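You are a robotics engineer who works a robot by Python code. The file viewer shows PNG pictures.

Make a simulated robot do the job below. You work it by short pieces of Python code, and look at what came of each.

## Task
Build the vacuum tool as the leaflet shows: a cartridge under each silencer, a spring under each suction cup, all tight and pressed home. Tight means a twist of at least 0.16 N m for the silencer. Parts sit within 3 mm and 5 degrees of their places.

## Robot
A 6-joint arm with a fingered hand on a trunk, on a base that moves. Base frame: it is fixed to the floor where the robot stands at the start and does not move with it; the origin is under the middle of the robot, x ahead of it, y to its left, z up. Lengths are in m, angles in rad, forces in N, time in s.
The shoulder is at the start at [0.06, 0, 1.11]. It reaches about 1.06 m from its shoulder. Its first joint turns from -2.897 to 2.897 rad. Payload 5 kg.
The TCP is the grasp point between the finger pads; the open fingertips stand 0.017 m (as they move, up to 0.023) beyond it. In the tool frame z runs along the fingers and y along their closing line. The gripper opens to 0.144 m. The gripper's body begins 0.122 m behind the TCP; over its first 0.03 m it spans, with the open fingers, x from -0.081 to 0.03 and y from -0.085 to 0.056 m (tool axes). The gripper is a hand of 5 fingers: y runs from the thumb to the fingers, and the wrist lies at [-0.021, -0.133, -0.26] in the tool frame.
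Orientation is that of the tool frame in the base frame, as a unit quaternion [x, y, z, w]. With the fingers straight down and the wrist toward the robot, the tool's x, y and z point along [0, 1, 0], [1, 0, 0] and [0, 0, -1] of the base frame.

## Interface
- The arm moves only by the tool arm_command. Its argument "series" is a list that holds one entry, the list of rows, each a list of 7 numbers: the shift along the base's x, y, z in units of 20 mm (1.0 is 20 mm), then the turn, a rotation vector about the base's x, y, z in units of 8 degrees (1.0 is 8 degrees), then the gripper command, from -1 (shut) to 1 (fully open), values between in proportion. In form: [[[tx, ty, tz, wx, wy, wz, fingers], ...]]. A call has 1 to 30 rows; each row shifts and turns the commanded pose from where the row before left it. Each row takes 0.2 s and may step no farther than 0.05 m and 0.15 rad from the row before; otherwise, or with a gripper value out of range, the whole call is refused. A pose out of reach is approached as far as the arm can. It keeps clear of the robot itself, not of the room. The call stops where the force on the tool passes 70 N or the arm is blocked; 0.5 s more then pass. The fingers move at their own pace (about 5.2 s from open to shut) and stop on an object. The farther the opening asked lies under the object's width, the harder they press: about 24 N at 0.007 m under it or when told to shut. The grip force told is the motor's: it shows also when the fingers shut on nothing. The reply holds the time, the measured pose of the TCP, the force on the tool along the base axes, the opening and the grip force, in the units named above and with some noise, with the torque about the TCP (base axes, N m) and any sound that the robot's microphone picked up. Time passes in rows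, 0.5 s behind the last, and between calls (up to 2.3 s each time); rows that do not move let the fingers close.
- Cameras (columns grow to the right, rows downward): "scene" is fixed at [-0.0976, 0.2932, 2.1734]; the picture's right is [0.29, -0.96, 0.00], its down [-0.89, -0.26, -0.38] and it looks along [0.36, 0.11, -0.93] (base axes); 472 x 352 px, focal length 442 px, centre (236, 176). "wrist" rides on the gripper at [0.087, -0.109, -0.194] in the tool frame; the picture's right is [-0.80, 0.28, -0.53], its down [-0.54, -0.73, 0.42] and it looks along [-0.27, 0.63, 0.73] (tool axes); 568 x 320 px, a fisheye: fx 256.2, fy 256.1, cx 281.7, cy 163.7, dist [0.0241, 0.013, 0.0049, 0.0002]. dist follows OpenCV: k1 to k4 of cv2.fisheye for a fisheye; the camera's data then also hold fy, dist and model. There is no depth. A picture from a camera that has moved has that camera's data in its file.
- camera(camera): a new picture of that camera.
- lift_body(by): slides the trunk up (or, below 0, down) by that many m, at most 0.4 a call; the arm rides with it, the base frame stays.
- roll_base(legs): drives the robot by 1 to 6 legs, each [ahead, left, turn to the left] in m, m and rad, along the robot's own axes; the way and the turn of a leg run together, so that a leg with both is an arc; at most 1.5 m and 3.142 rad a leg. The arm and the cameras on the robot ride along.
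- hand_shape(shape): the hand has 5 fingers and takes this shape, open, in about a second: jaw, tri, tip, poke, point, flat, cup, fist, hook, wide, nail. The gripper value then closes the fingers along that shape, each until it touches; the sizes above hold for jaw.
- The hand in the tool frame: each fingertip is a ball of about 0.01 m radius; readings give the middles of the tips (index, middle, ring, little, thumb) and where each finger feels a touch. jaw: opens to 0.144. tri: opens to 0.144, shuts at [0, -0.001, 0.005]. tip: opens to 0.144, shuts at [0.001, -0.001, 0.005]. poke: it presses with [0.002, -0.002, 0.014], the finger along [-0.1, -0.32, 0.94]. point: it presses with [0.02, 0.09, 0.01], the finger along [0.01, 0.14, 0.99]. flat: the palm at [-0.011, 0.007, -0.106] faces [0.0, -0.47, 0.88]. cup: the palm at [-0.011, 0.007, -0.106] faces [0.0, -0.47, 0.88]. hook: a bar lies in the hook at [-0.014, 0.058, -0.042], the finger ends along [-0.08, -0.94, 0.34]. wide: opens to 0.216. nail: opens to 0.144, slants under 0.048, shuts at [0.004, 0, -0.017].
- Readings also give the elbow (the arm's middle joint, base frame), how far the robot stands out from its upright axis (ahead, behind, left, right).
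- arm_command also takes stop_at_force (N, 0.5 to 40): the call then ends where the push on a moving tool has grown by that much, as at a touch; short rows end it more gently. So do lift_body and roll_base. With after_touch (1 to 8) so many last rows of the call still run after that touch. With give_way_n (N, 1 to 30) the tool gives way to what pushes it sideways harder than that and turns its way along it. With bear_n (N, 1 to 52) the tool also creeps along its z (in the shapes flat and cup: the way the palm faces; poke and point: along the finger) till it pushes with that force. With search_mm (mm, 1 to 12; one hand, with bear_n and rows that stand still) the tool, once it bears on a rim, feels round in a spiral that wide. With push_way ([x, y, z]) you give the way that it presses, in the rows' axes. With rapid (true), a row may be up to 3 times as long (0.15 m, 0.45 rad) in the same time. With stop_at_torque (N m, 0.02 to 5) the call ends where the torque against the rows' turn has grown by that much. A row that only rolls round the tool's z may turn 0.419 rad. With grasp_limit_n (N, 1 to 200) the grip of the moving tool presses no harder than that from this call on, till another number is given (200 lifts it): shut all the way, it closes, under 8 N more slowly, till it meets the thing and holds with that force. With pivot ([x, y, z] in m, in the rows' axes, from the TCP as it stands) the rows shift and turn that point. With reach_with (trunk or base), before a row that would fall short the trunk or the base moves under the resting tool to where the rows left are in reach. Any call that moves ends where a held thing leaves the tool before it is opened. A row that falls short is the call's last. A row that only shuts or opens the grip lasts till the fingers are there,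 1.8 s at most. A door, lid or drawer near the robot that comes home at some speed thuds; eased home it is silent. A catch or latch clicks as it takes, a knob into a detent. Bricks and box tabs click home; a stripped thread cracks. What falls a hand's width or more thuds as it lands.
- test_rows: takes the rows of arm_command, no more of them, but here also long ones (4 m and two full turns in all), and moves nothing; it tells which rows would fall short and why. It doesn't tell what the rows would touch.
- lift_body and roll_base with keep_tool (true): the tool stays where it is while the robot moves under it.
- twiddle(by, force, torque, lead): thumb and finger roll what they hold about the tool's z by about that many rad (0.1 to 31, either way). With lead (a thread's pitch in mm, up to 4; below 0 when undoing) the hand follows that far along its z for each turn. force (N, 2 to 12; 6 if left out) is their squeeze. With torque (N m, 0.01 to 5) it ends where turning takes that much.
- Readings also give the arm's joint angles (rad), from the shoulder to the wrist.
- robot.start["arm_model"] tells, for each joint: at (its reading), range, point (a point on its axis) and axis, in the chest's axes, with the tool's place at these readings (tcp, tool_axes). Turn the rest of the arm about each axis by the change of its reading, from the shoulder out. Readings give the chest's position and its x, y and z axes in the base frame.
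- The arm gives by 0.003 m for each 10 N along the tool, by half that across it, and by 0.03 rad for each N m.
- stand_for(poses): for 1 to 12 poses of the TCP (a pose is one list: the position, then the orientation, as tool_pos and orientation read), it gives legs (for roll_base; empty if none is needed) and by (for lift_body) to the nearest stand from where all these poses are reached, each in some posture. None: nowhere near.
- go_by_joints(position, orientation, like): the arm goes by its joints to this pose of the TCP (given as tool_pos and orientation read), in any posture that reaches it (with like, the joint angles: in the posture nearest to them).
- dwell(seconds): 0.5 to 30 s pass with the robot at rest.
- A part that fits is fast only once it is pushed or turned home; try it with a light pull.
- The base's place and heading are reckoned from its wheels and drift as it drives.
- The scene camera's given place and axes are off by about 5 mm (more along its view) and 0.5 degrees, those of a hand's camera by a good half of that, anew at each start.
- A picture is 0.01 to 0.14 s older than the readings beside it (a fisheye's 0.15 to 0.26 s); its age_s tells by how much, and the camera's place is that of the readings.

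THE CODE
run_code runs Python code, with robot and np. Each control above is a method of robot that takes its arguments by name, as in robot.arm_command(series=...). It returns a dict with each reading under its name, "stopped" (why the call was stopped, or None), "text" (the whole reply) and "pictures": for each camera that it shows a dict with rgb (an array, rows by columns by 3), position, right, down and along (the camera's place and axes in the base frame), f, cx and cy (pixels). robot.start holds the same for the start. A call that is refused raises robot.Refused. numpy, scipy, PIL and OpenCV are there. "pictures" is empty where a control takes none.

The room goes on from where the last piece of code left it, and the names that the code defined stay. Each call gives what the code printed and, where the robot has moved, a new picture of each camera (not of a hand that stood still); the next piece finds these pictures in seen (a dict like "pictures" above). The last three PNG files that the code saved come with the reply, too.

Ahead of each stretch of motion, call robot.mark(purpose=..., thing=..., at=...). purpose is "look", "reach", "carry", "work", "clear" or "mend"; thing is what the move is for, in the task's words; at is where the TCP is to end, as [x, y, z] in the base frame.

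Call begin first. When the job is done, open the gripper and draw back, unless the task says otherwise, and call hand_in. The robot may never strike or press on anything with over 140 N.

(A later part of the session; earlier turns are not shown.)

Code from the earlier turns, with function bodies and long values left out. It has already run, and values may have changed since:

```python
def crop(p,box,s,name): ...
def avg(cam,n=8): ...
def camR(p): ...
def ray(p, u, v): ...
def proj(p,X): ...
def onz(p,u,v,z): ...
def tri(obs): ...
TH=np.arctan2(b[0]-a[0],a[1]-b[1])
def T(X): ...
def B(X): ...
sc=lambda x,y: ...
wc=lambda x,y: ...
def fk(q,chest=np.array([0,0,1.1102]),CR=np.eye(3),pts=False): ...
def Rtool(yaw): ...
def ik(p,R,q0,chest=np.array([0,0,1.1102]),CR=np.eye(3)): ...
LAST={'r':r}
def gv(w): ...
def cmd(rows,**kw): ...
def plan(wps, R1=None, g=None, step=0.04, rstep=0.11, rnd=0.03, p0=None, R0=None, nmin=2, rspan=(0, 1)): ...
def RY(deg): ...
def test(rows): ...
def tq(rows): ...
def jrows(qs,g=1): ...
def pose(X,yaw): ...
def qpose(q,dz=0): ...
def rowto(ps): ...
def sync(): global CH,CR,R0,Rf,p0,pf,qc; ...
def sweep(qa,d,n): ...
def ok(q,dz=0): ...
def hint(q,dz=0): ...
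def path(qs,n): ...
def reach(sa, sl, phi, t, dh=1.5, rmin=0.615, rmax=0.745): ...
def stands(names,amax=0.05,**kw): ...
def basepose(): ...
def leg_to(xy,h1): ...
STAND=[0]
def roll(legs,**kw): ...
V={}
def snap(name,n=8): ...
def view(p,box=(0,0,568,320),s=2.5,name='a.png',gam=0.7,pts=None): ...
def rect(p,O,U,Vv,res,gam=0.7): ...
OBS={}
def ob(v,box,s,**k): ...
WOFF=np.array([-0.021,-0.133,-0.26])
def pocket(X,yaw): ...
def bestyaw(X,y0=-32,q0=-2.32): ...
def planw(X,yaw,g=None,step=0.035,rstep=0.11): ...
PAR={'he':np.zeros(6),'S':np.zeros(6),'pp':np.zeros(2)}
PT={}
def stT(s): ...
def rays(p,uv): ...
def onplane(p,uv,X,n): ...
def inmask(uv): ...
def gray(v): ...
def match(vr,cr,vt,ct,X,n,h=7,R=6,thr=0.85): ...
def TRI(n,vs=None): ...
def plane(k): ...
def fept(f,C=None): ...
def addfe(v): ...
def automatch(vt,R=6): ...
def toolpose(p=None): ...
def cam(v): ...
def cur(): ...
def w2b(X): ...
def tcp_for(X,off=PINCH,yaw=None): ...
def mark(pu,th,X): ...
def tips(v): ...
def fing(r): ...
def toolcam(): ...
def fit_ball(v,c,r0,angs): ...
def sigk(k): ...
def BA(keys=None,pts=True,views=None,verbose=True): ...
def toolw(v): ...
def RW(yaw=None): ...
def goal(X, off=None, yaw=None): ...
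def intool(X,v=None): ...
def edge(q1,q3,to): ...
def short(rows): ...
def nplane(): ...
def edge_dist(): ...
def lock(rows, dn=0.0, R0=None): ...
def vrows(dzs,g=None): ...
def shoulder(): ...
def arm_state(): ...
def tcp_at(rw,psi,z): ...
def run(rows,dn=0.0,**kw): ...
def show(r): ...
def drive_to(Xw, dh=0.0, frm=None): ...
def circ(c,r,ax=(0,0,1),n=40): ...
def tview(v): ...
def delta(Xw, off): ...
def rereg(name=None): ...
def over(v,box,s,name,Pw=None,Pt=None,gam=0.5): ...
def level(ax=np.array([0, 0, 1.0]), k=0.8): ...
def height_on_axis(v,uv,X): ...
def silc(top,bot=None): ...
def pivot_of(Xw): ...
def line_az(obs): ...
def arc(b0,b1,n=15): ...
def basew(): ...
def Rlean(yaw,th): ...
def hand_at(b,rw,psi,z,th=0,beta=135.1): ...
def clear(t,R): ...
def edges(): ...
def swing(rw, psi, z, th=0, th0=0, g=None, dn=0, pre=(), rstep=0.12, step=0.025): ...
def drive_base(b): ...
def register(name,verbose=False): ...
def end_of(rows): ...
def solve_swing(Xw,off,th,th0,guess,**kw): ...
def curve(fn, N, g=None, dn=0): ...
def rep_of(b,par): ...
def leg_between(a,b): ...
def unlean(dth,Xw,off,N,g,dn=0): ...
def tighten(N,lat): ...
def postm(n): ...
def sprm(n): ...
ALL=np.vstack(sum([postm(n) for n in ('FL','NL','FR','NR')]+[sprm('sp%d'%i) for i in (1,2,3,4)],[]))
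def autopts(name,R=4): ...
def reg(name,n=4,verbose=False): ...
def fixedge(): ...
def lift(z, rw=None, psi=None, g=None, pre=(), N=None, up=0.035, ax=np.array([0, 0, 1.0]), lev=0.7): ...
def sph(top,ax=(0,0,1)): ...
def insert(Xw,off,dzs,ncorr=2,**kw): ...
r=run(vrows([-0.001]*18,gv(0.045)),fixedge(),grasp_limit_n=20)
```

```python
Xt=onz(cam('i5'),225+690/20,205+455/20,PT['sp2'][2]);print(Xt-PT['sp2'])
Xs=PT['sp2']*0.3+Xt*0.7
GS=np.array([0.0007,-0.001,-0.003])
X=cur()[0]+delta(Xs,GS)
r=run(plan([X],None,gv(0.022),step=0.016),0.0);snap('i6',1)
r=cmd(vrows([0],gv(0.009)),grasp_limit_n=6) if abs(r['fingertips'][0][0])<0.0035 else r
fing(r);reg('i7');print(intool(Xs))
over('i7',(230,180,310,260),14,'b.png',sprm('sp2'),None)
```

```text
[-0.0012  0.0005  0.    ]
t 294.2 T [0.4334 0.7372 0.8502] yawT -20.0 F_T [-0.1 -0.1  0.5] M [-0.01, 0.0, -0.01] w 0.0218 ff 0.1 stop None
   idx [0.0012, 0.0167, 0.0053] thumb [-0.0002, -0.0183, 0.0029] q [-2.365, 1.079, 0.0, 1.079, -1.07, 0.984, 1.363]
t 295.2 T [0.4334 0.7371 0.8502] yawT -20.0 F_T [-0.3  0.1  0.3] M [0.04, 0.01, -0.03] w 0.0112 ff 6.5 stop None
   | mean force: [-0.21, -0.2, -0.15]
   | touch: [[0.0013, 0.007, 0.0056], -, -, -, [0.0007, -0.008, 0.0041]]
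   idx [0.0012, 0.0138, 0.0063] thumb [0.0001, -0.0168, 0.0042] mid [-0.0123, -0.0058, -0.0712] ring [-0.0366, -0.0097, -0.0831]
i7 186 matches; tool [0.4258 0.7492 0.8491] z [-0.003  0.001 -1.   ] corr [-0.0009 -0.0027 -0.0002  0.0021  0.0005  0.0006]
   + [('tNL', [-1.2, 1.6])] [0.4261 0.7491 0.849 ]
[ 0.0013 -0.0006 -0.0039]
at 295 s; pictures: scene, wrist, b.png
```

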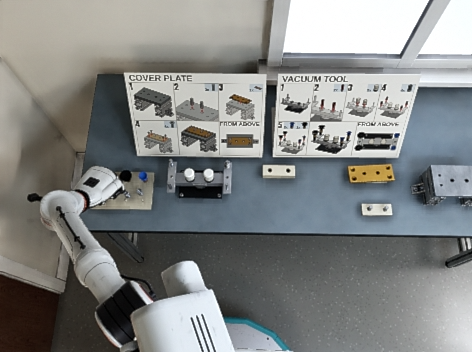

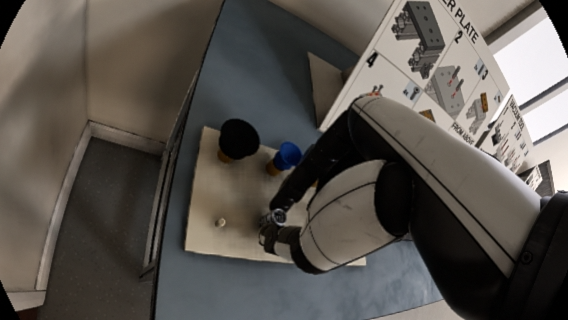

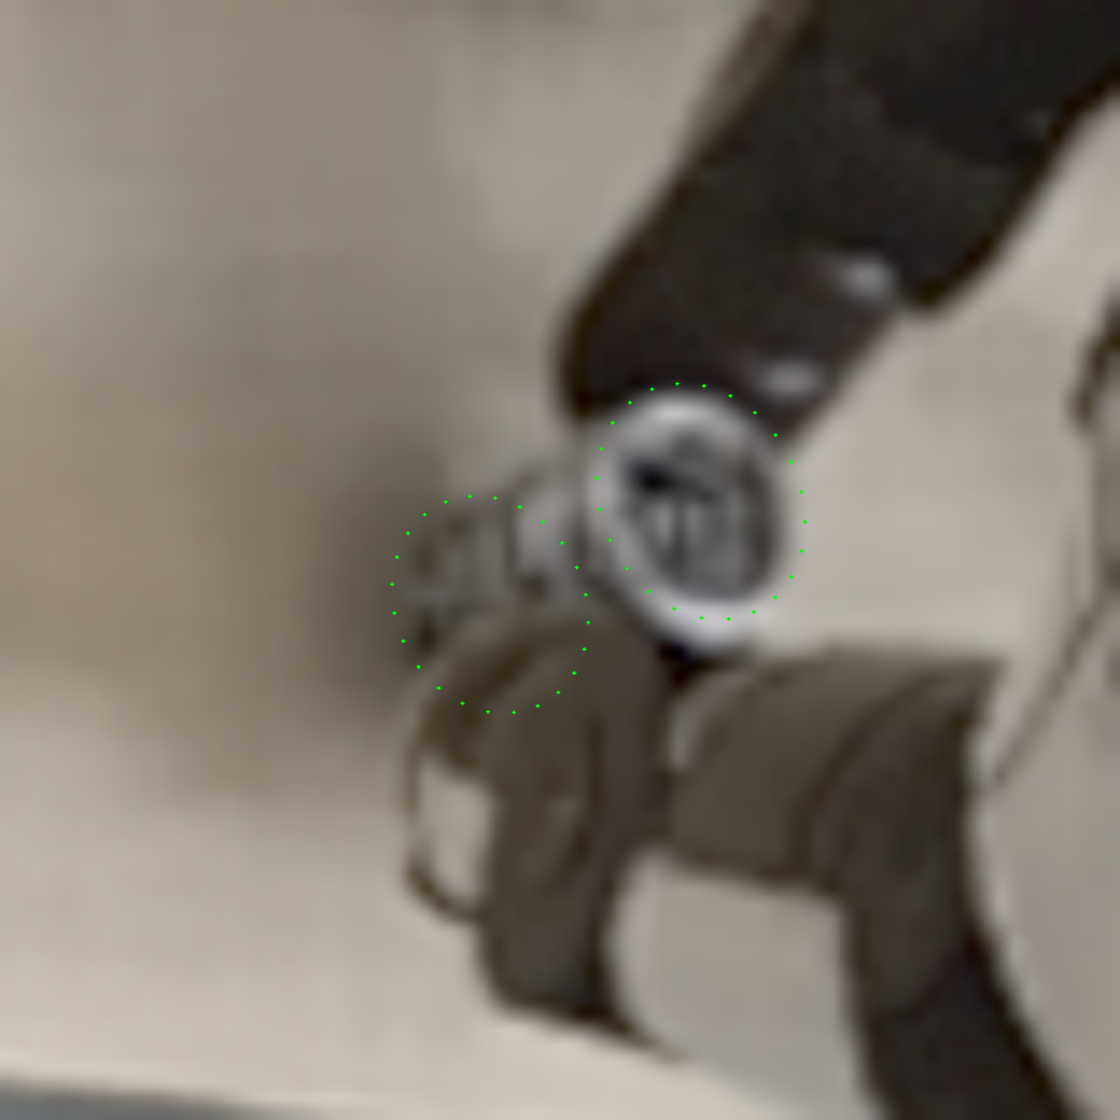

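```python
mark('carry','spring',w2b(PT['NR']+[0,0,-0.016]))
r=lift(0.975,0.70,-55,up=0.04)
r=drive_to(PT['NR']+[-0.001,0.006,0]);reg('j1');print(intool(PT['NR']))
SPT=np.array([0.0012,-0.0012,-0.0036]);SPB=SPT+[0,0,0.028]
over('j1',(230,180,310,260),14,'b.png',ALL,sph(SPT));view(cam('j1'),(230,180,310,260),14,'a.png',0.6)
```

```text
edges [0.0019 0.0025]
t 297.6 T [0.4378 0.7594 0.9765] yawT -11.3 F_T [-0.2 -0.  -0.3] M [-0.01, 0.01, 0.01] w 0.012 ff 6.3 stop None
   | touch: [[0.0011, 0.0067, 0.0069], -, -, -, [0.0009, -0.0079, 0.0043]]
   idx [0.0007, 0.0152, 0.0061] thumb [0.0001, -0.0168, 0.0042] q [-2.365, 0.904, 0.0, 1.07, -0.967, 1.035, 1.058]
t 300.2 T [0.447  0.3492 0.9752] yawT -10.9 F_T [ 0.5  1.  -0.1] M [-0.04, -0.05, -0.03] w 0.012 ff 6.3 stop None
   | touch: [[0.0004, 0.0063, 0.0062], -, -, -, [0.0013, -0.0077, 0.0038]]
base T [-0.1894 -0.0733] -91.79 q [-2.365, 0.904, 0.0, 1.072, -0.963, 1.028, 1.052]
stand 14 [0.0006 0.0096 0.0054] 305
j1 306 matches; tool [0.4472 0.3577 0.9745] z [ 0.001  0.006 -1.   ] corr [ 0.     -0.      0.0007  0.006  -0.0016 -0.    ]
   + [('tFR', [0.5, 0.2]), ('tNR', [1.2, 0.5]), ('pNL', [-0.3, -0.0]), ('pNR', [-0.0, 0.0])] [0.4472 0.3577 0.9746]
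[-0.0015  0.0013  0.0471]
at 300 s; pictures: scene, wrist, b.png, a.png
```

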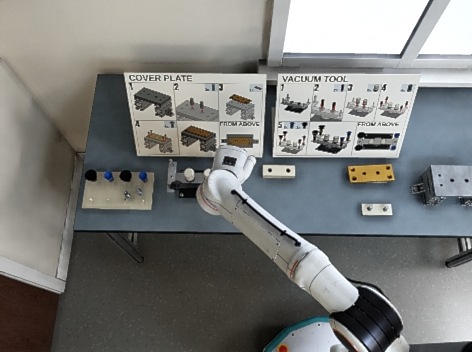

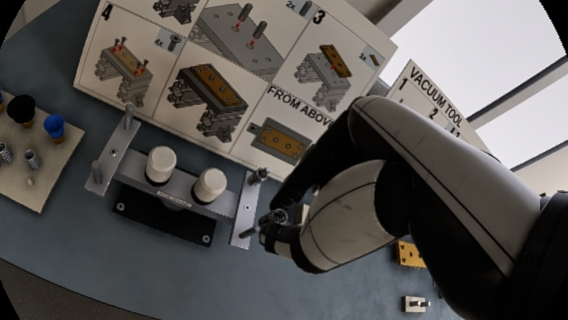

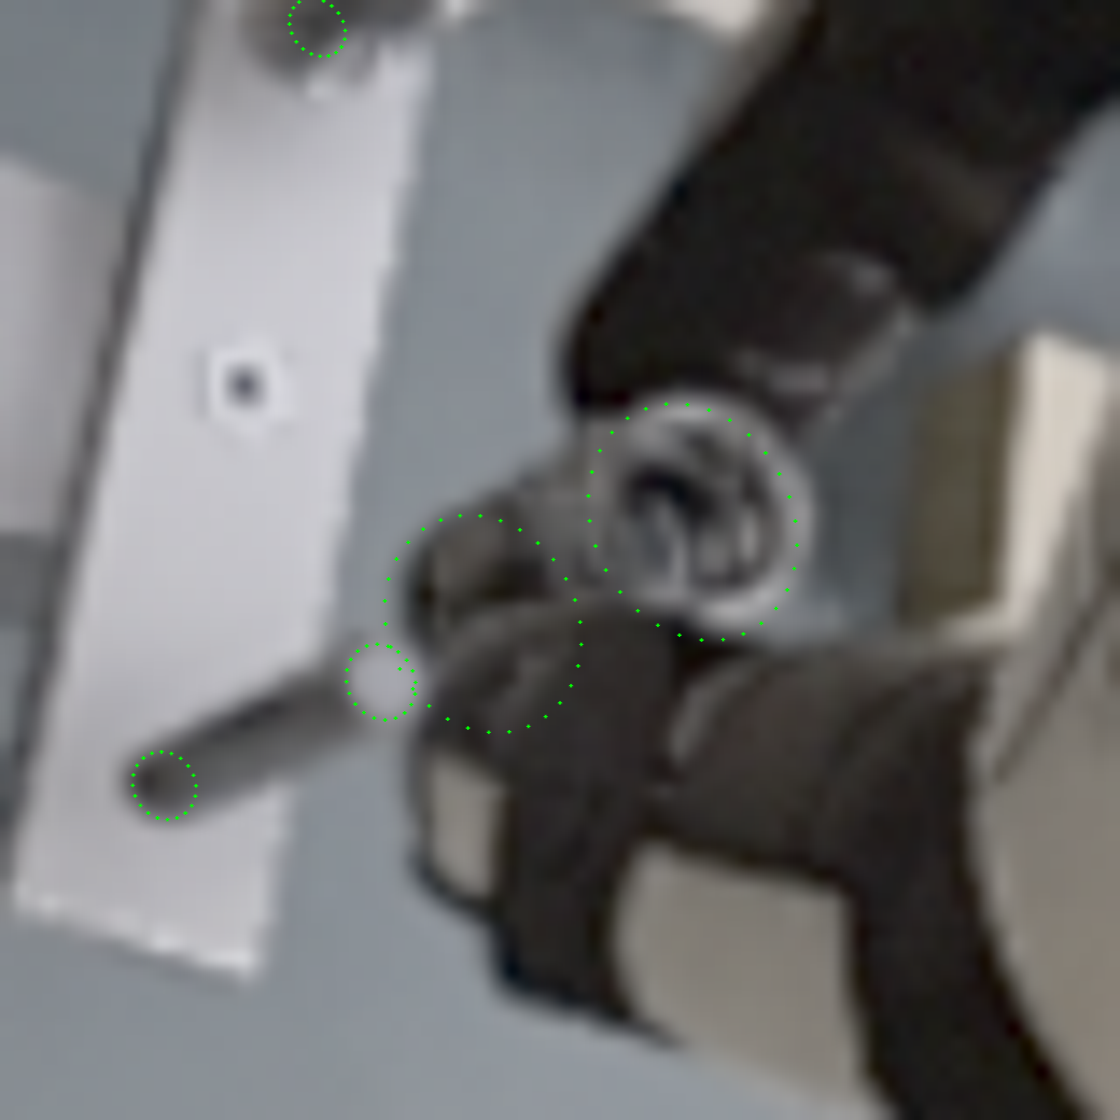

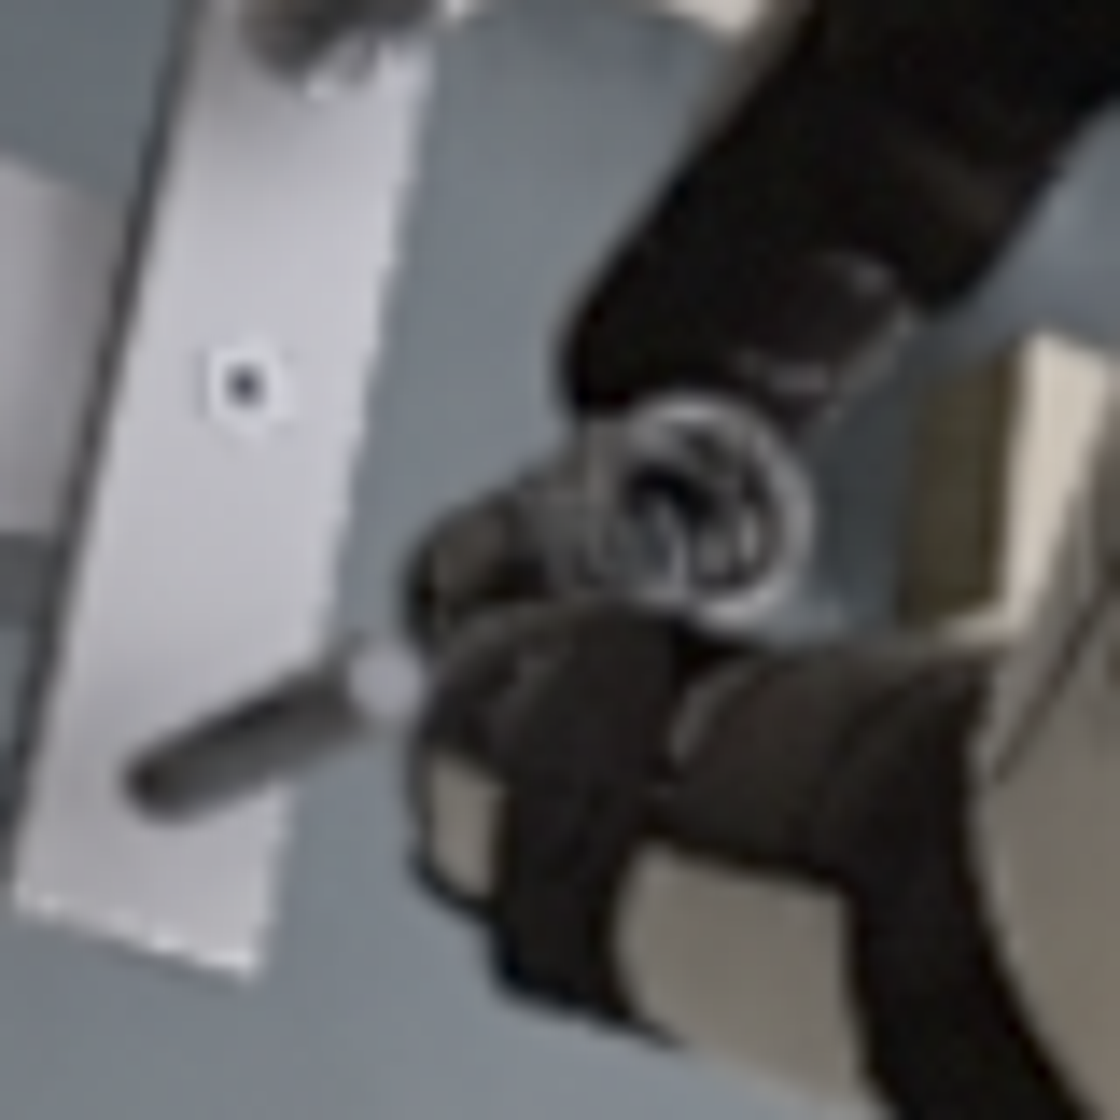

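```python
def nudge(Pt,du,dv):
    t=toolcam();u=proj(t,Pt);return onz(t,u[0]+du,u[1]+dv,Pt[2])
SPT=nudge(SPT,1.0,-0.4);SPB=nudge(SPB,1.3,-0.4);print(SPT,SPB)
X=cur()[0]+delta(PT['NR']+[0,0,0.004],SPB)
r=run(plan([X],None,None,step=0.01),fixedge());reg('j2');e=intool(PT['NR'])-SPB;print(e)
over('j2',(230,180,310,260),14,'a.png',ALL,sph(SPT,SPB-SPT))
if np.hypot(*e[:2])<0.002:
    r=insert(PT['NR'],SPB,[.0015,.002,.0025,.003,.004]+[.005]*5+[.004,e[2]-0.002],stop_at_force=3)
    reg('j3');print(intool(PT['NR'])-SPB)
    over('j3',(230,180,310,260),14,'b.png',ALL,sph(SPT,SPB-SPT))
```

```text
[ 0.0004 -0.0003 -0.0036] [ 0.     -0.0001  0.0244]
edges [0.0022 0.0019]
t 301.5 T [0.4484 0.3456 0.9564] yawT -12.0 F_T [-0.3  0.2  0.8] M [-0.02, -0.03, -0.02] w 0.012 ff 6.4 stop None
   | touch: [[0.0005, 0.0074, 0.0065], -, -, -, [0.0007, -0.0078, 0.0042]]
   idx [0.0007, 0.0152, 0.0061] thumb [0.0001, -0.0168, 0.0042] q [-2.363, 0.93, 0.0, 1.068, -0.976, 1.021, 1.089]
j2 292 matches; tool [0.4479 0.3573 0.9552] z [-0.002  0.001 -1.   ] corr [-0.0012  0.0021 -0.0005  0.0014 -0.0008  0.0006]
   + [('tFR', [0.6, 0.4]), ('tNR', [1.2, 0.7]), ('sL', [0.0, -0.3]), ('pNL', [-0.3, 0.0]), ('pNR', [-0.0, 0.1])] [0.4479 0.3573 0.9553]
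[-0.001   0.0006  0.0034]
t 304.2 T [0.4486 0.3442 0.9137] yawT -12.8 F_T [ 0.  -0.6  0.1] M [0.02, 0.03, 0.01] w 0.012 ff 5.9 stop None
   | touch: [[0.0011, 0.0065, 0.0062], -, -, -, [0.0007, -0.0079, 0.0043]]
   idx [0.0007, 0.0152, 0.0061] thumb [0.0001, -0.0168, 0.0042] q [-2.365, 0.99, 0.0, 1.077, -1.002, 0.969, 1.178]
j3 290 matches; tool [0.4486 0.3561 0.9124] z [ 0.     0.004 -1.   ] corr [-0.0003  0.0017  0.0002  0.0021 -0.0027  0.0004]
   + [('tFR', [0.6, 0.4]), ('tNR', [1.3, 0.7]), ('sL', [0.2, 0.0]), ('pNL', [-0.2, 0.1]), ('pNR', [0.1, -0.0])] [0.4485 0.3561 0.9125]
[ 0.0001 -0.0003 -0.0394]
at 304 s; pictures: scene, wrist, a.png, b.png
```

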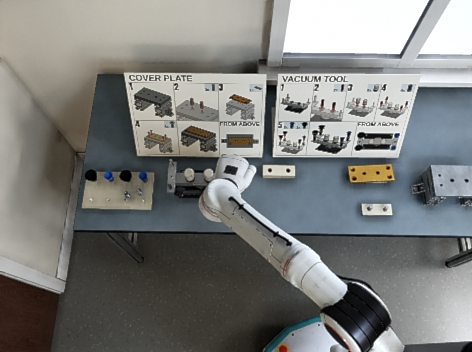

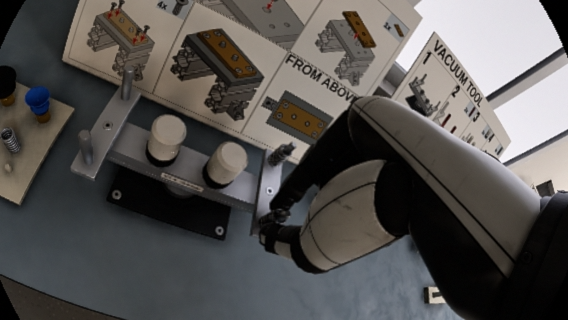

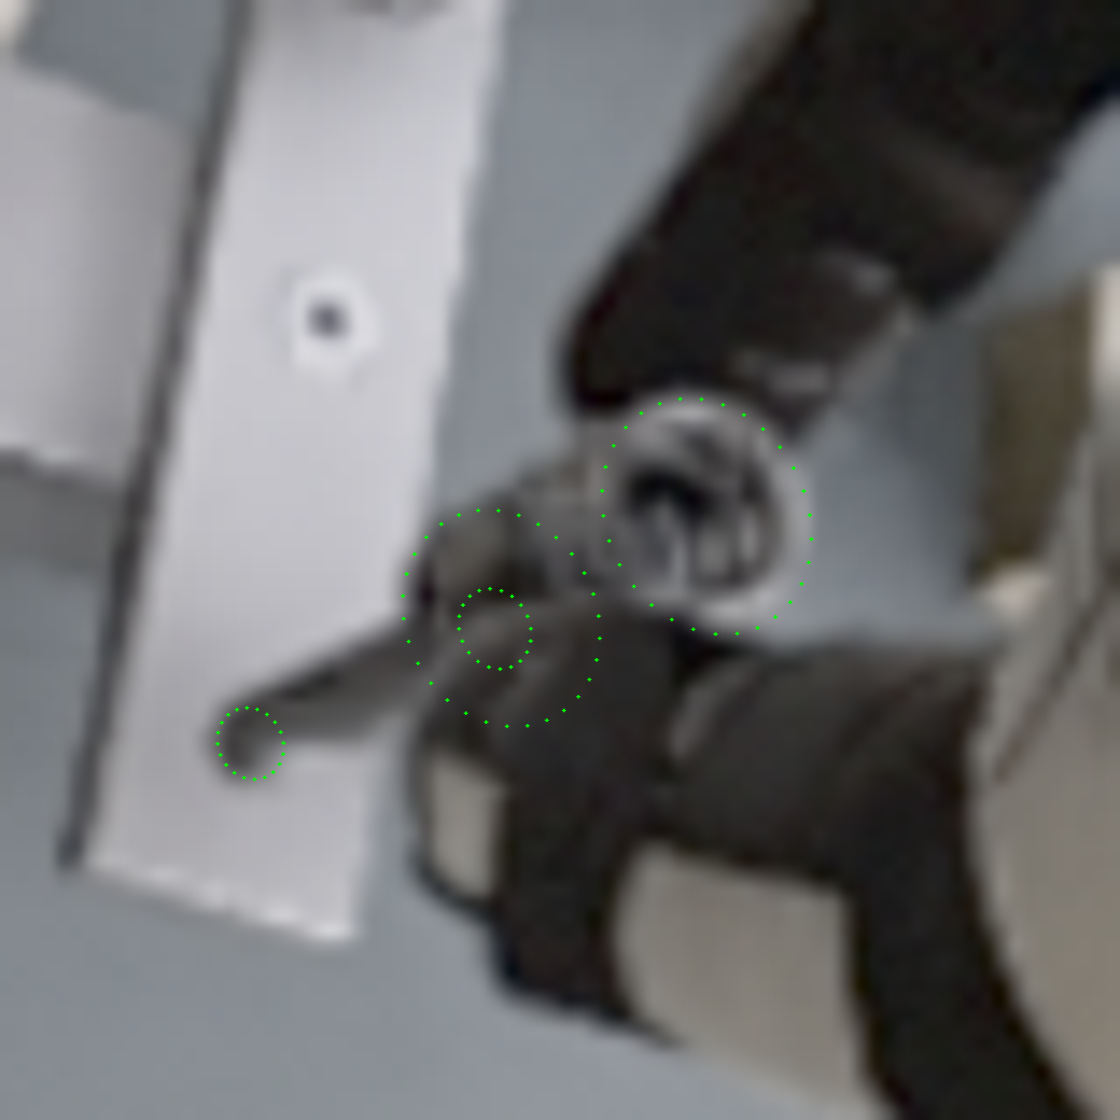

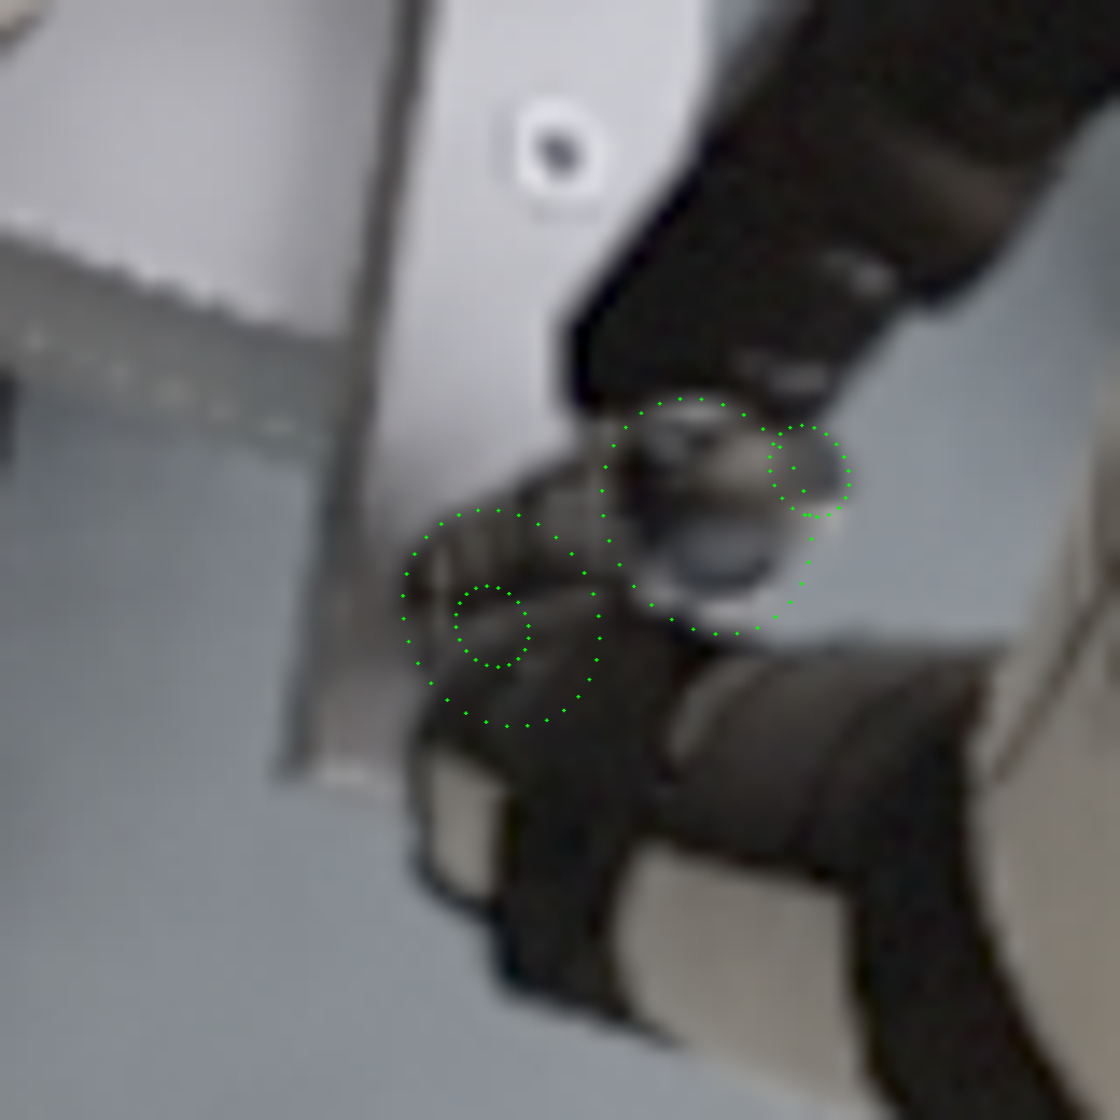

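```python
print(WOFF,arm_state(),nplane(),np.degrees(TH))
n_=nplane();u_=np.array([n_[1],-n_[0],0]);uw=stT(STAND[0])[0]@(T(u_)-T(np.zeros(3)));HD=np.degrees(np.arctan2(uw[1],uw[0]));print(HD)
def offw(psi):
    y=np.radians(psi);Y=np.array([np.cos(y),np.sin(y)]);X=np.array([-np.sin(y),np.cos(y)]);return -(WOFF[0]*X+WOFF[1]*Y)  # TCP - wrist in (u,n)
from scipy.optimize import brentq
def rel(n0,rw0,psi0,n1):
    d=(PT[n1]-PT[n0])[:2];h=np.radians(HD);d=np.array([d@[np.cos(h),np.sin(h)],d@[-np.sin(h),np.cos(h)]]);t=offw(psi0)+d
    try: ps=brentq(lambda p:offw(p)[1]-t[1],-95,80)
    except: return None
    return round(rw0+t[0]-offw(ps)[0],3),round(ps,1)
for p0 in (0,5,10,15,20): print(p0,{k:rel('sp4',0.72,p0,k) for k in ['NL','sp3','FL','K2','B2','K1','B1']})
for z in (0.85,0.91,0.962,0.975):
  for psi in (-45,-20,15):
    print(z,psi,[ (rw,'ok' if not isinstance(short(swing(rw,psi,z,pre=[0.02])),tuple) else '-') for rw in (0.64,0.65,0.66,0.67,0.74,0.75,0.76,0.77,0.78)])
```

```text
[-0.021 -0.133 -0.26 ] (np.float64(0.7009356268106737), np.float64(-56.41495214914079)) [-0.8609  0.5088  0.    ] 15.702681612610633
44.022096300870835
0 {'NL': (np.float64(0.657), -33.6), 'sp3': (np.float64(0.753), 15.9), 'FL': (np.float64(0.755), -62.4), 'K2': (np.float64(0.787), 0.5), 'B2': (np.float64(0.748), -17.0), 'K1': (np.float64(0.911), 41.7), 'B1': (np.float64(0.839), 19.0)}
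5 {'NL': (np.float64(0.65), -28.3), 'sp3': (np.float64(0.757), 21.4), 'FL': (np.float64(0.739), -54.9), 'K2': (np.float64(0.787), 5.5), 'B2': (np.float64(0.745), -12.0), 'K1': (np.float64(0.925), 50.2), 'B1': (np.float64(0.844), 24.7)}
10 {'NL': (np.float64(0.643), -23.3), 'sp3': (np.float64(0.761), 27.2), 'FL': (np.float64(0.725), -48.3), 'K2': (np.float64(0.787), 10.6), 'B2': (np.float64(0.741), -7.2), 'K1': (np.float64(0.946), 61.5), 'B1': (np.float64(0.849), 30.7)}
15 {'NL': (np.float64(0.636), -18.5), 'sp3': (np.float64(0.765), 33.2), 'FL': (np.float64(0.713), -42.6), 'K2': (np.float64(0.787), 15.6), 'B2': (np.float64(0.738), -2.6), 'K1': None, 'B1': (np.float64(0.855), 37.0)}
20 {'NL': (np.float64(0.63), -14.0), 'sp3': (np.float64(0.771), 39.5), 'FL': (np.float64(0.701), -37.3), 'K2': (np.float64(0.787), 20.6), 'B2': (np.float64(0.734), 2.0), 'K1': None, 'B1': (np.float64(0.862), 43.9)}
0.85 -45 [(0.64, 'ok'), (0.65, 'ok'), (0.66, 'ok'), (0.67, 'ok'), (0.74, 'ok'), (0.75, 'ok'), (0.76, 'ok'), (0.77, 'ok'), (0.78, '-')]
0.85 -20 [(0.64, 'ok'), (0.65, 'ok'), (0.66, 'ok'), (0.67, 'ok'), (0.74, 'ok'), (0.75, 'ok'), (0.76, 'ok'), (0.77, 'ok'), (0.78, '-')]
0.85 15 [(0.64, 'ok'), (0.65, 'ok'), (0.66, 'ok'), (0.67, 'ok'), (0.74, 'ok'), (0.75, 'ok'), (0.76, 'ok'), (0.77, 'ok'), (0.78, '-')]
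0.91 -45 [(0.64, 'ok'), (0.65, 'ok'), (0.66, 'ok'), (0.67, 'ok'), (0.74, 'ok'), (0.75, 'ok'), (0.76, 'ok'), (0.77, 'ok'), (0.78, '-')]
0.91 -20 [(0.64, 'ok'), (0.65, 'ok'), (0.66, 'ok'), (0.67, 'ok'), (0.74, 'ok'), (0.75, 'ok'), (0.76, 'ok'), (0.77, 'ok'), (0.78, '-')]
0.91 15 [(0.64, 'ok'), (0.65, 'ok'), (0.66, 'ok'), (0.67, 'ok'), (0.74, 'ok'), (0.75, 'ok'), (0.76, 'ok'), (0.77, 'ok'), (0.78, '-')]
0.962 -45 [(0.64, '-'), (0.65, '-'), (0.66, 'ok'), (0.67, 'ok'), (0.74, 'ok'), (0.75, 'ok'), (0.76, 'ok'), (0.77, 'ok'), (0.78, '-')]
0.962 -20 [(0.64, '-'), (0.65, '-'), (0.66, 'ok'), (0.67, 'ok'), (0.74, 'ok'), (0.75, 'ok'), (0.76, 'ok'), (0.77, 'ok'), (0.78, '-')]
0.962 15 [(0.64, '-'), (0.65, '-'), (0.66, 'ok'), (0.67, 'ok'), (0.74, 'ok'), (0.75, 'ok'), (0.76, 'ok'), (0.77, 'ok'), (0.78, '-')]
0.975 -45 [(0.64, '-'), (0.65, '-'), (0.66, 'ok'), (0.67, 'ok'), (0.74, 'ok'), (0.75, 'ok'), (0.76, 'ok'), (0.77, 'ok'), (0.78, '-')]
0.975 -20 [(0.64, '-'), (0.65, '-'), (0.66, 'ok'), (0.67, 'ok'), (0.74, 'ok'), (0.75, 'ok'), (0.76, 'ok'), (0.77, 'ok'), (0.78, '-')]
0.975 15 [(0.64, '-'), (0.65, '-'), (0.66, '-'), (0.67, 'ok'), (0.74, 'ok'), (0.75, 'ok'), (0.76, 'ok'), (0.77, 'ok'), (0.78, '-')]
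at 304 s; pictures: scene, wrist
```

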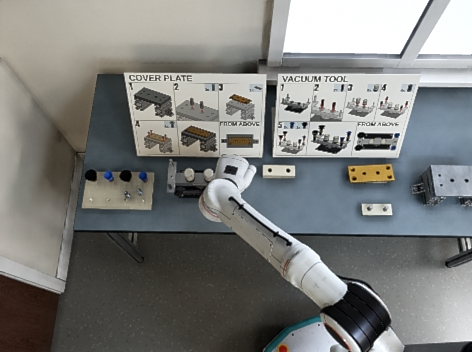

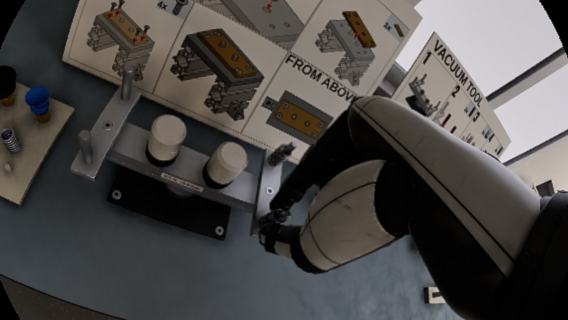

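```python
mark('clear','spring',tcp_at(0.73,2,0.962))
r=cmd(vrows([0],gv(0.045)),grasp_limit_n=20);fing(r)
r=lift(0.962,0.73,2,up=0.04);fing(r)
mark('reach','spring',w2b(PT['sp4']))
r=drive_to(PT['sp4']+[0.001,-0.002,0]);reg('k1');print(intool(PT['sp4']),arm_state())
over('k1',(0,0,568,320),2.5,'a.png',ALL,None)
over('k1',(180,170,300,290),9,'b.png',ALL,None,gam=0.8)
```

```text
t 305.9 T [0.4485 0.3442 0.9137] yawT -12.8 F_T [-0.9  0.8 -1. ] M [-0.03, 0.02, 0.02] w 0.0445 ff 0.0 stop None
   | mean force: [-0.05, -0.12, -0.02]
   idx [-0.0006, 0.0328, 0.0057] thumb [0.0002, -0.0341, 0.0044] mid [-0.0118, -0.0044, -0.0682] ring [-0.0368, -0.0094, -0.0788]
edges [0.0019 0.0022]
t 309.1 T [0.4122 0.4835 0.9615] yawT 45.8 F_T [-1.3 -0.1  0.8] M [-0.02, 0.01, -0.04] w 0.0443 ff 0.0 stop None
   idx [-0.0006, 0.0328, 0.0057] thumb [0.0002, -0.0341, 0.0044] q [-2.365, 1.044, 0.0, 0.848, -0.148, 0.702, -0.239]
   idx [-0.0006, 0.0328, 0.0057] thumb [0.0002, -0.0341, 0.0044] mid [-0.0112, -0.0052, -0.0667] ring [-0.0368, -0.0094, -0.0788]
t 310.9 T [0.4441 0.6273 0.9629] yawT 45.7 F_T [-0.3 -0.2 -0.4] M [-0.05, 0.01, 0.01] w 0.0443 ff 0.2 stop None
base T [-0.1534  0.0739] -91.5 q [-2.363, 1.038, 0.0, 0.859, -0.136, 0.693, -0.239]
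stand 15 [0.0006 0.0096 0.0054] 0
k1 0 matches; tool [0.4444 0.6355 0.9643] z [-0.002  0.003 -1.   ] corr [0. 0. 0. 0. 0. 0.]
   + [('tNL', [3.2, 1.5])] [0.4436 0.6371 0.9646]
[0.0001 0.0028 0.1117] (np.float64(0.7244757623423153), np.float64(1.7319231274165343))
at 311 s; pictures: scene, wrist, a.png, b.png
```

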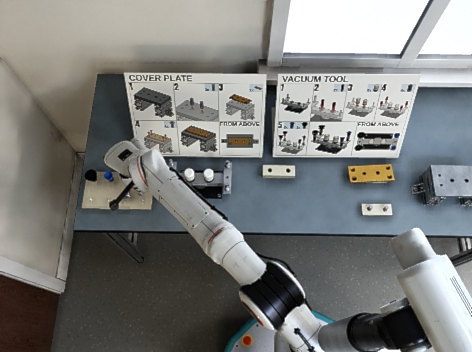

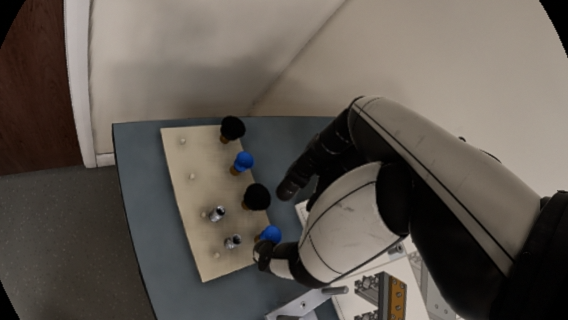

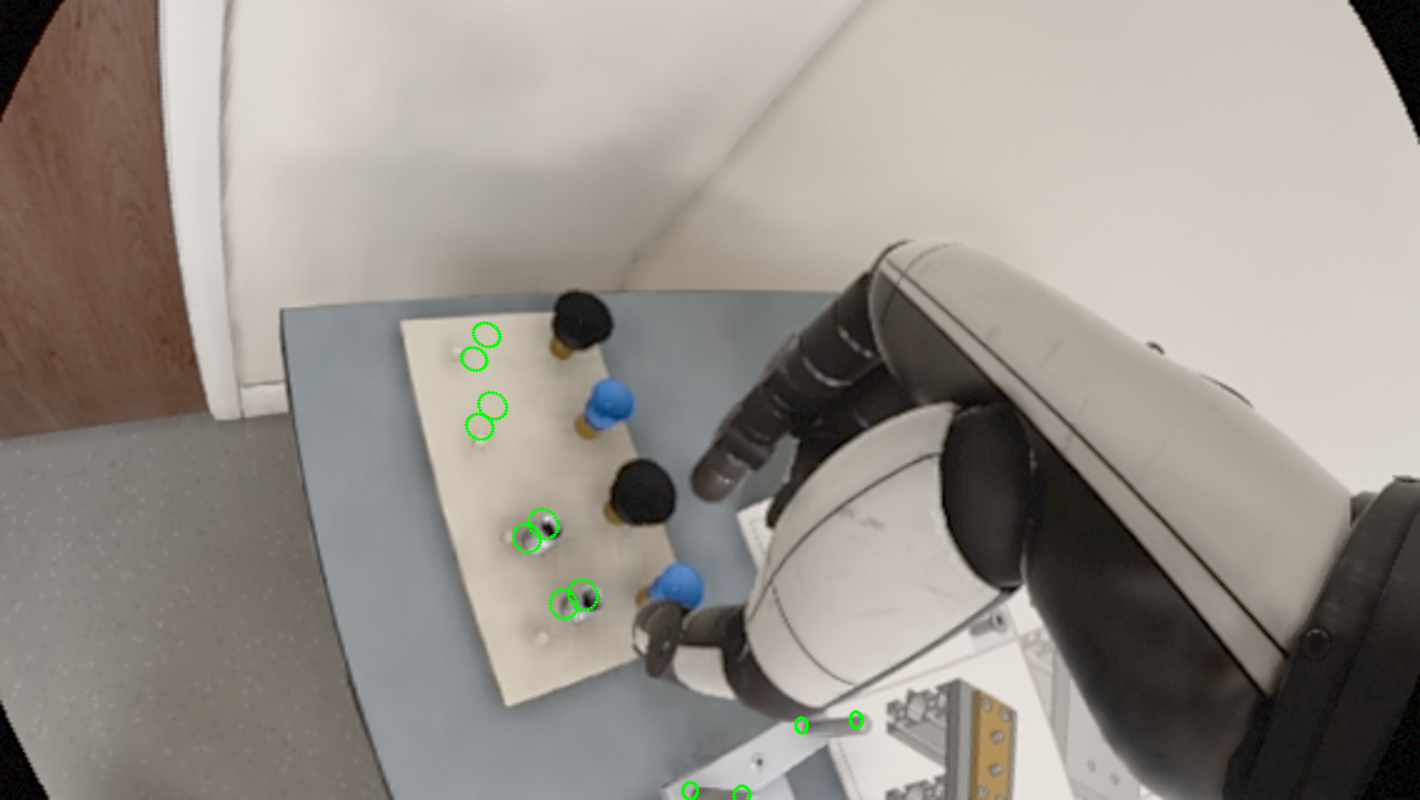

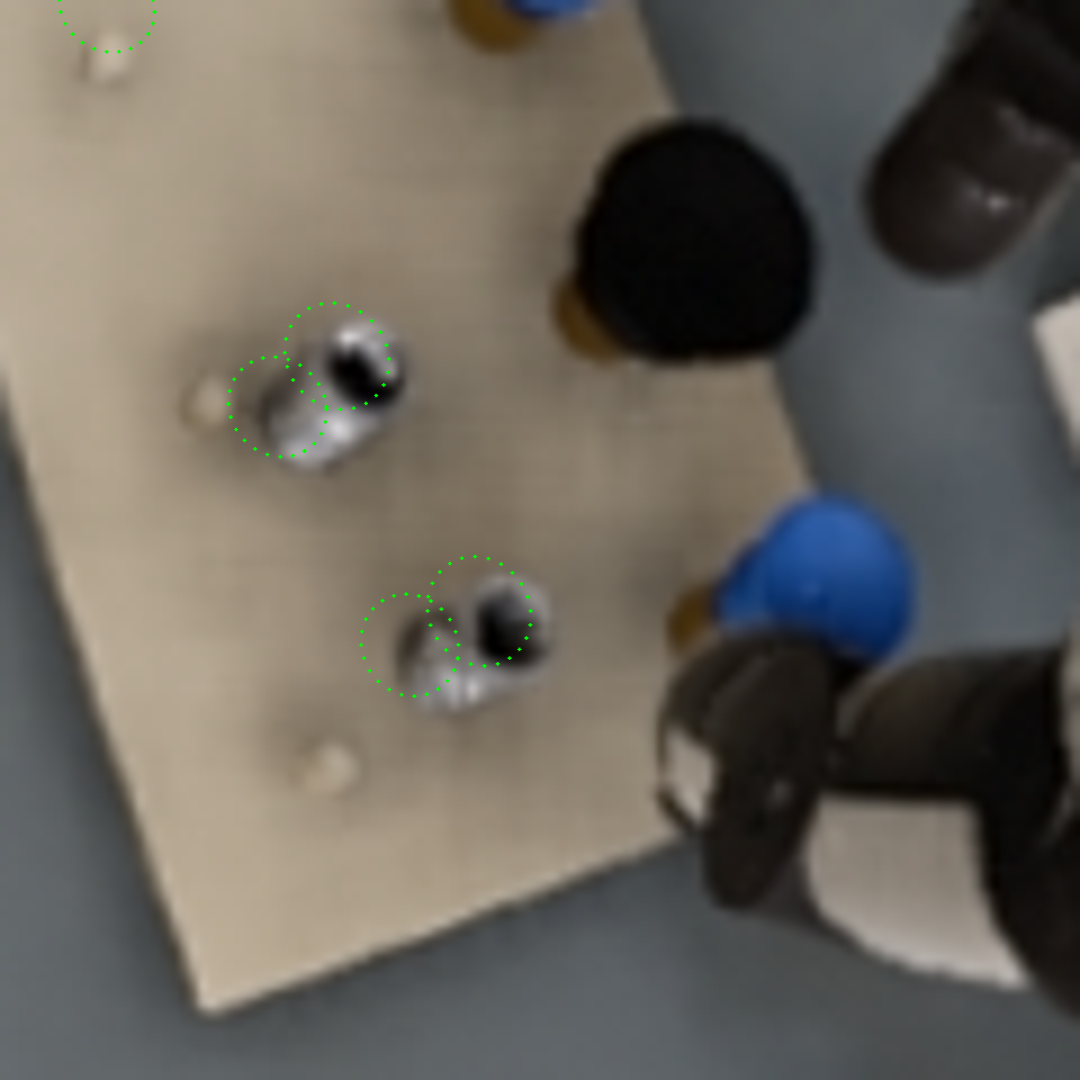

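```python
def manual(v,obs,stand=False):
    for n,uv in obs.items(): OBS[(v,n)]=tuple(uv)
    BA(keys=([V[v]['stand']] if stand else [])+['v_'+v],pts=False,views=[v],verbose=False)
    print({n:(np.array(uv)-proj(cam(v),PT[n])).round(1).tolist() for n,uv in obs.items()},toolw(v)[0],toolw(v)[1][:,2],PAR['v_'+v])
def px(box,s,d): return {n:(box[0]+u/s,box[1]+v/s) for n,(u,v) in d.items()}
o=px((180,170),9,dict(sp4=(505,627),sp3=(360,370),tNR=(205,1018),k4=(330,768)));o.update(px((0,0),2.5,dict(sL=(759,761))))
manual('k1',o,True);print(PAR[15],intool(PT['sp4']))
over('k1',(150,110,410,320),5,'a.png',ALL,None,gam=0.7)
rw,ps=arm_state();PT['_']=toolw('k1')[0];print({k:rel('_',rw,ps,k) for k in ['sp4','NL','sp3','FL']});PT.pop('_')
```

```text
{'sp4': [-0.3, -0.1], 'sp3': [-0.5, -0.2], 'tNR': [0.2, 0.1], 'k4': [0.1, 0.4], 'sL': [0.3, 0.1]} [0.4412 0.641  0.9627] [-0.003   0.0022 -1.    ] [-0.      0.     -0.0015 -0.0004  0.0013  0.    ]
[-0.0021  0.0153  0.0068] [-0.0041  0.0019  0.1098]
{'sp4': (np.float64(0.726), 0.2), 'NL': (np.float64(0.662), -33.4), 'sp3': (np.float64(0.759), 16.1), 'FL': (np.float64(0.76), -62.2)}
at 311 s; pictures: a.png
```

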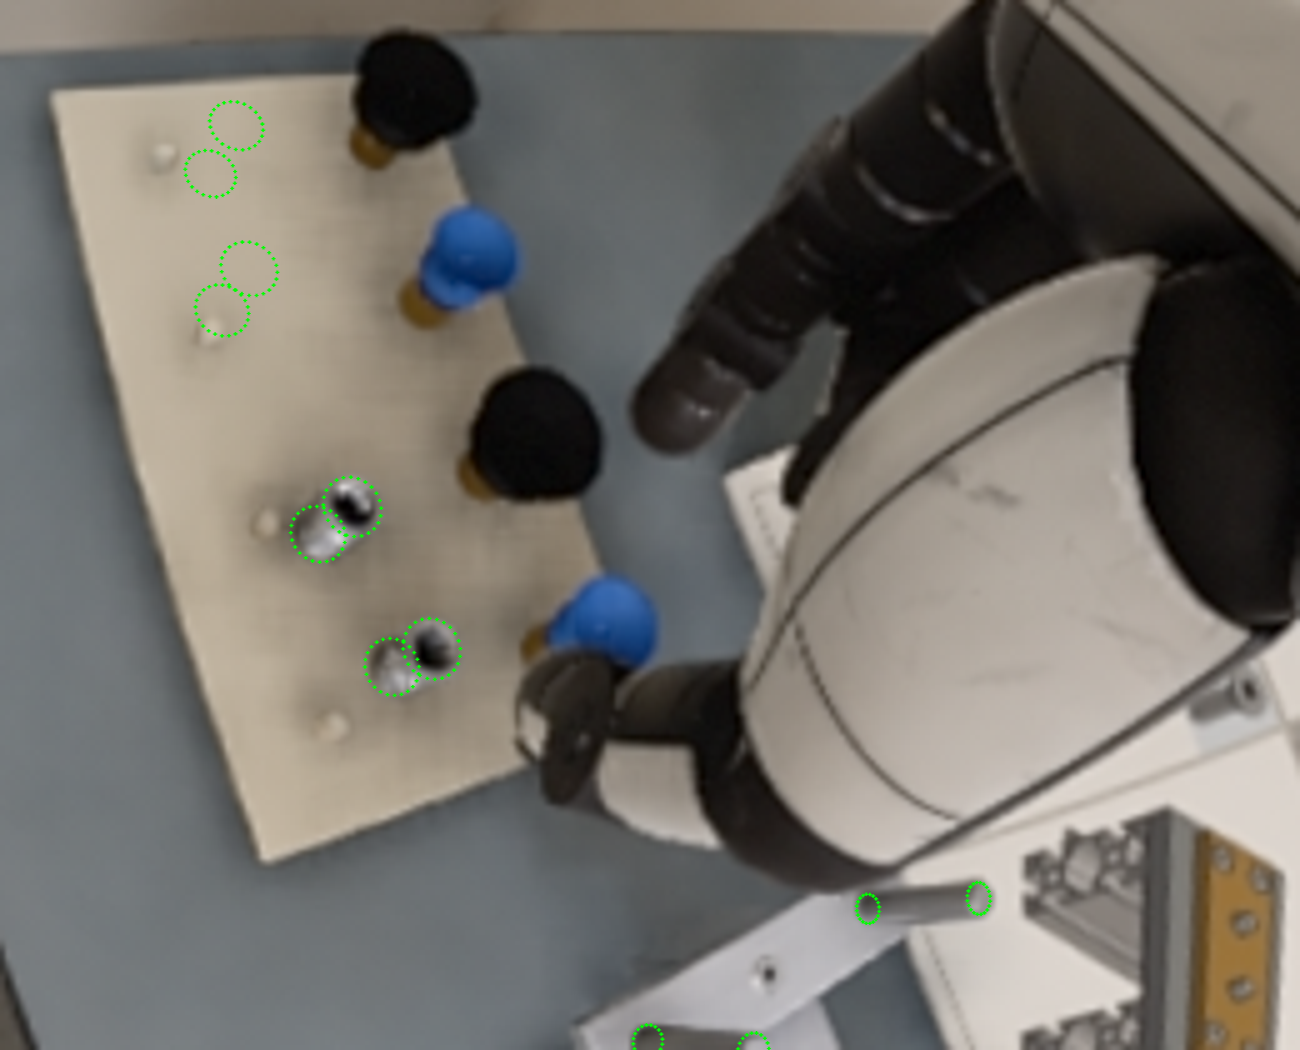

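```python
def regt(name,ref,names,R=4,n=4,stand=False):
    reg(name,n);c=cam(name);o={}
    for k in names:
        m=match(ref,cam(ref),name,c,PT[k],np.array([0,0,1.]),h=6,R=R,thr=0.75)
        if m is not None: o[k]=m
    if o: manual(name,o,stand)
GS=np.array([0.0007,-0.001,-0.0005])
X=cur()[0]+delta(PT['sp4']+[0,0,0.04],GS)
r=run(plan([X],None,None,step=0.02),fixedge());regt('k2','k1',['sp4','sp3','tNR','k4','k3','K1','B1','K2','tNL']);print(intool(PT['sp4']))
over('k2',(200,180,300,280),11,'b.png',ALL,None,gam=0.8)
```

```text
edges [0.0011 0.0034]
t 312.4 T [0.4506 0.6266 0.8924] yawT 43.7 F_T [-0.1 -0.1  0.3] M [0.03, -0.01, 0.03] w 0.0443 ff 0.1 stop None
   idx [-0.0006, 0.0328, 0.0057] thumb [0.0002, -0.0341, 0.0044] q [-2.363, 1.136, 0.0, 0.86, -0.134, 0.572, -0.152]
k2 1 matches; tool [0.4462 0.6411 0.8912] z [-0.004  0.006 -1.   ] corr [-0.      0.     -0.001   0.0001  0.0026  0.0001]
   + [('tNR', [-0.4, 0.1]), ('tNL', [-0.6, -0.5])] [0.4467 0.641  0.8909]
{'sp3': [0.8, -0.1], 'tNR': [0.3, -0.9], 'k4': [-0.7, 1.3], 'k3': [-0.4, 0.1], 'B1': [-0.8, -1.2], 'tNL': [0.1, 0.2]} [0.4471 0.6411 0.8914] [-0.0045  0.0065 -1.    ] [ 0.001  -0.     -0.0007  0.0005  0.003  -0.0001]
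[ 0.0001 -0.0024  0.0385]
at 312 s; pictures: scene, wrist, b.png
```

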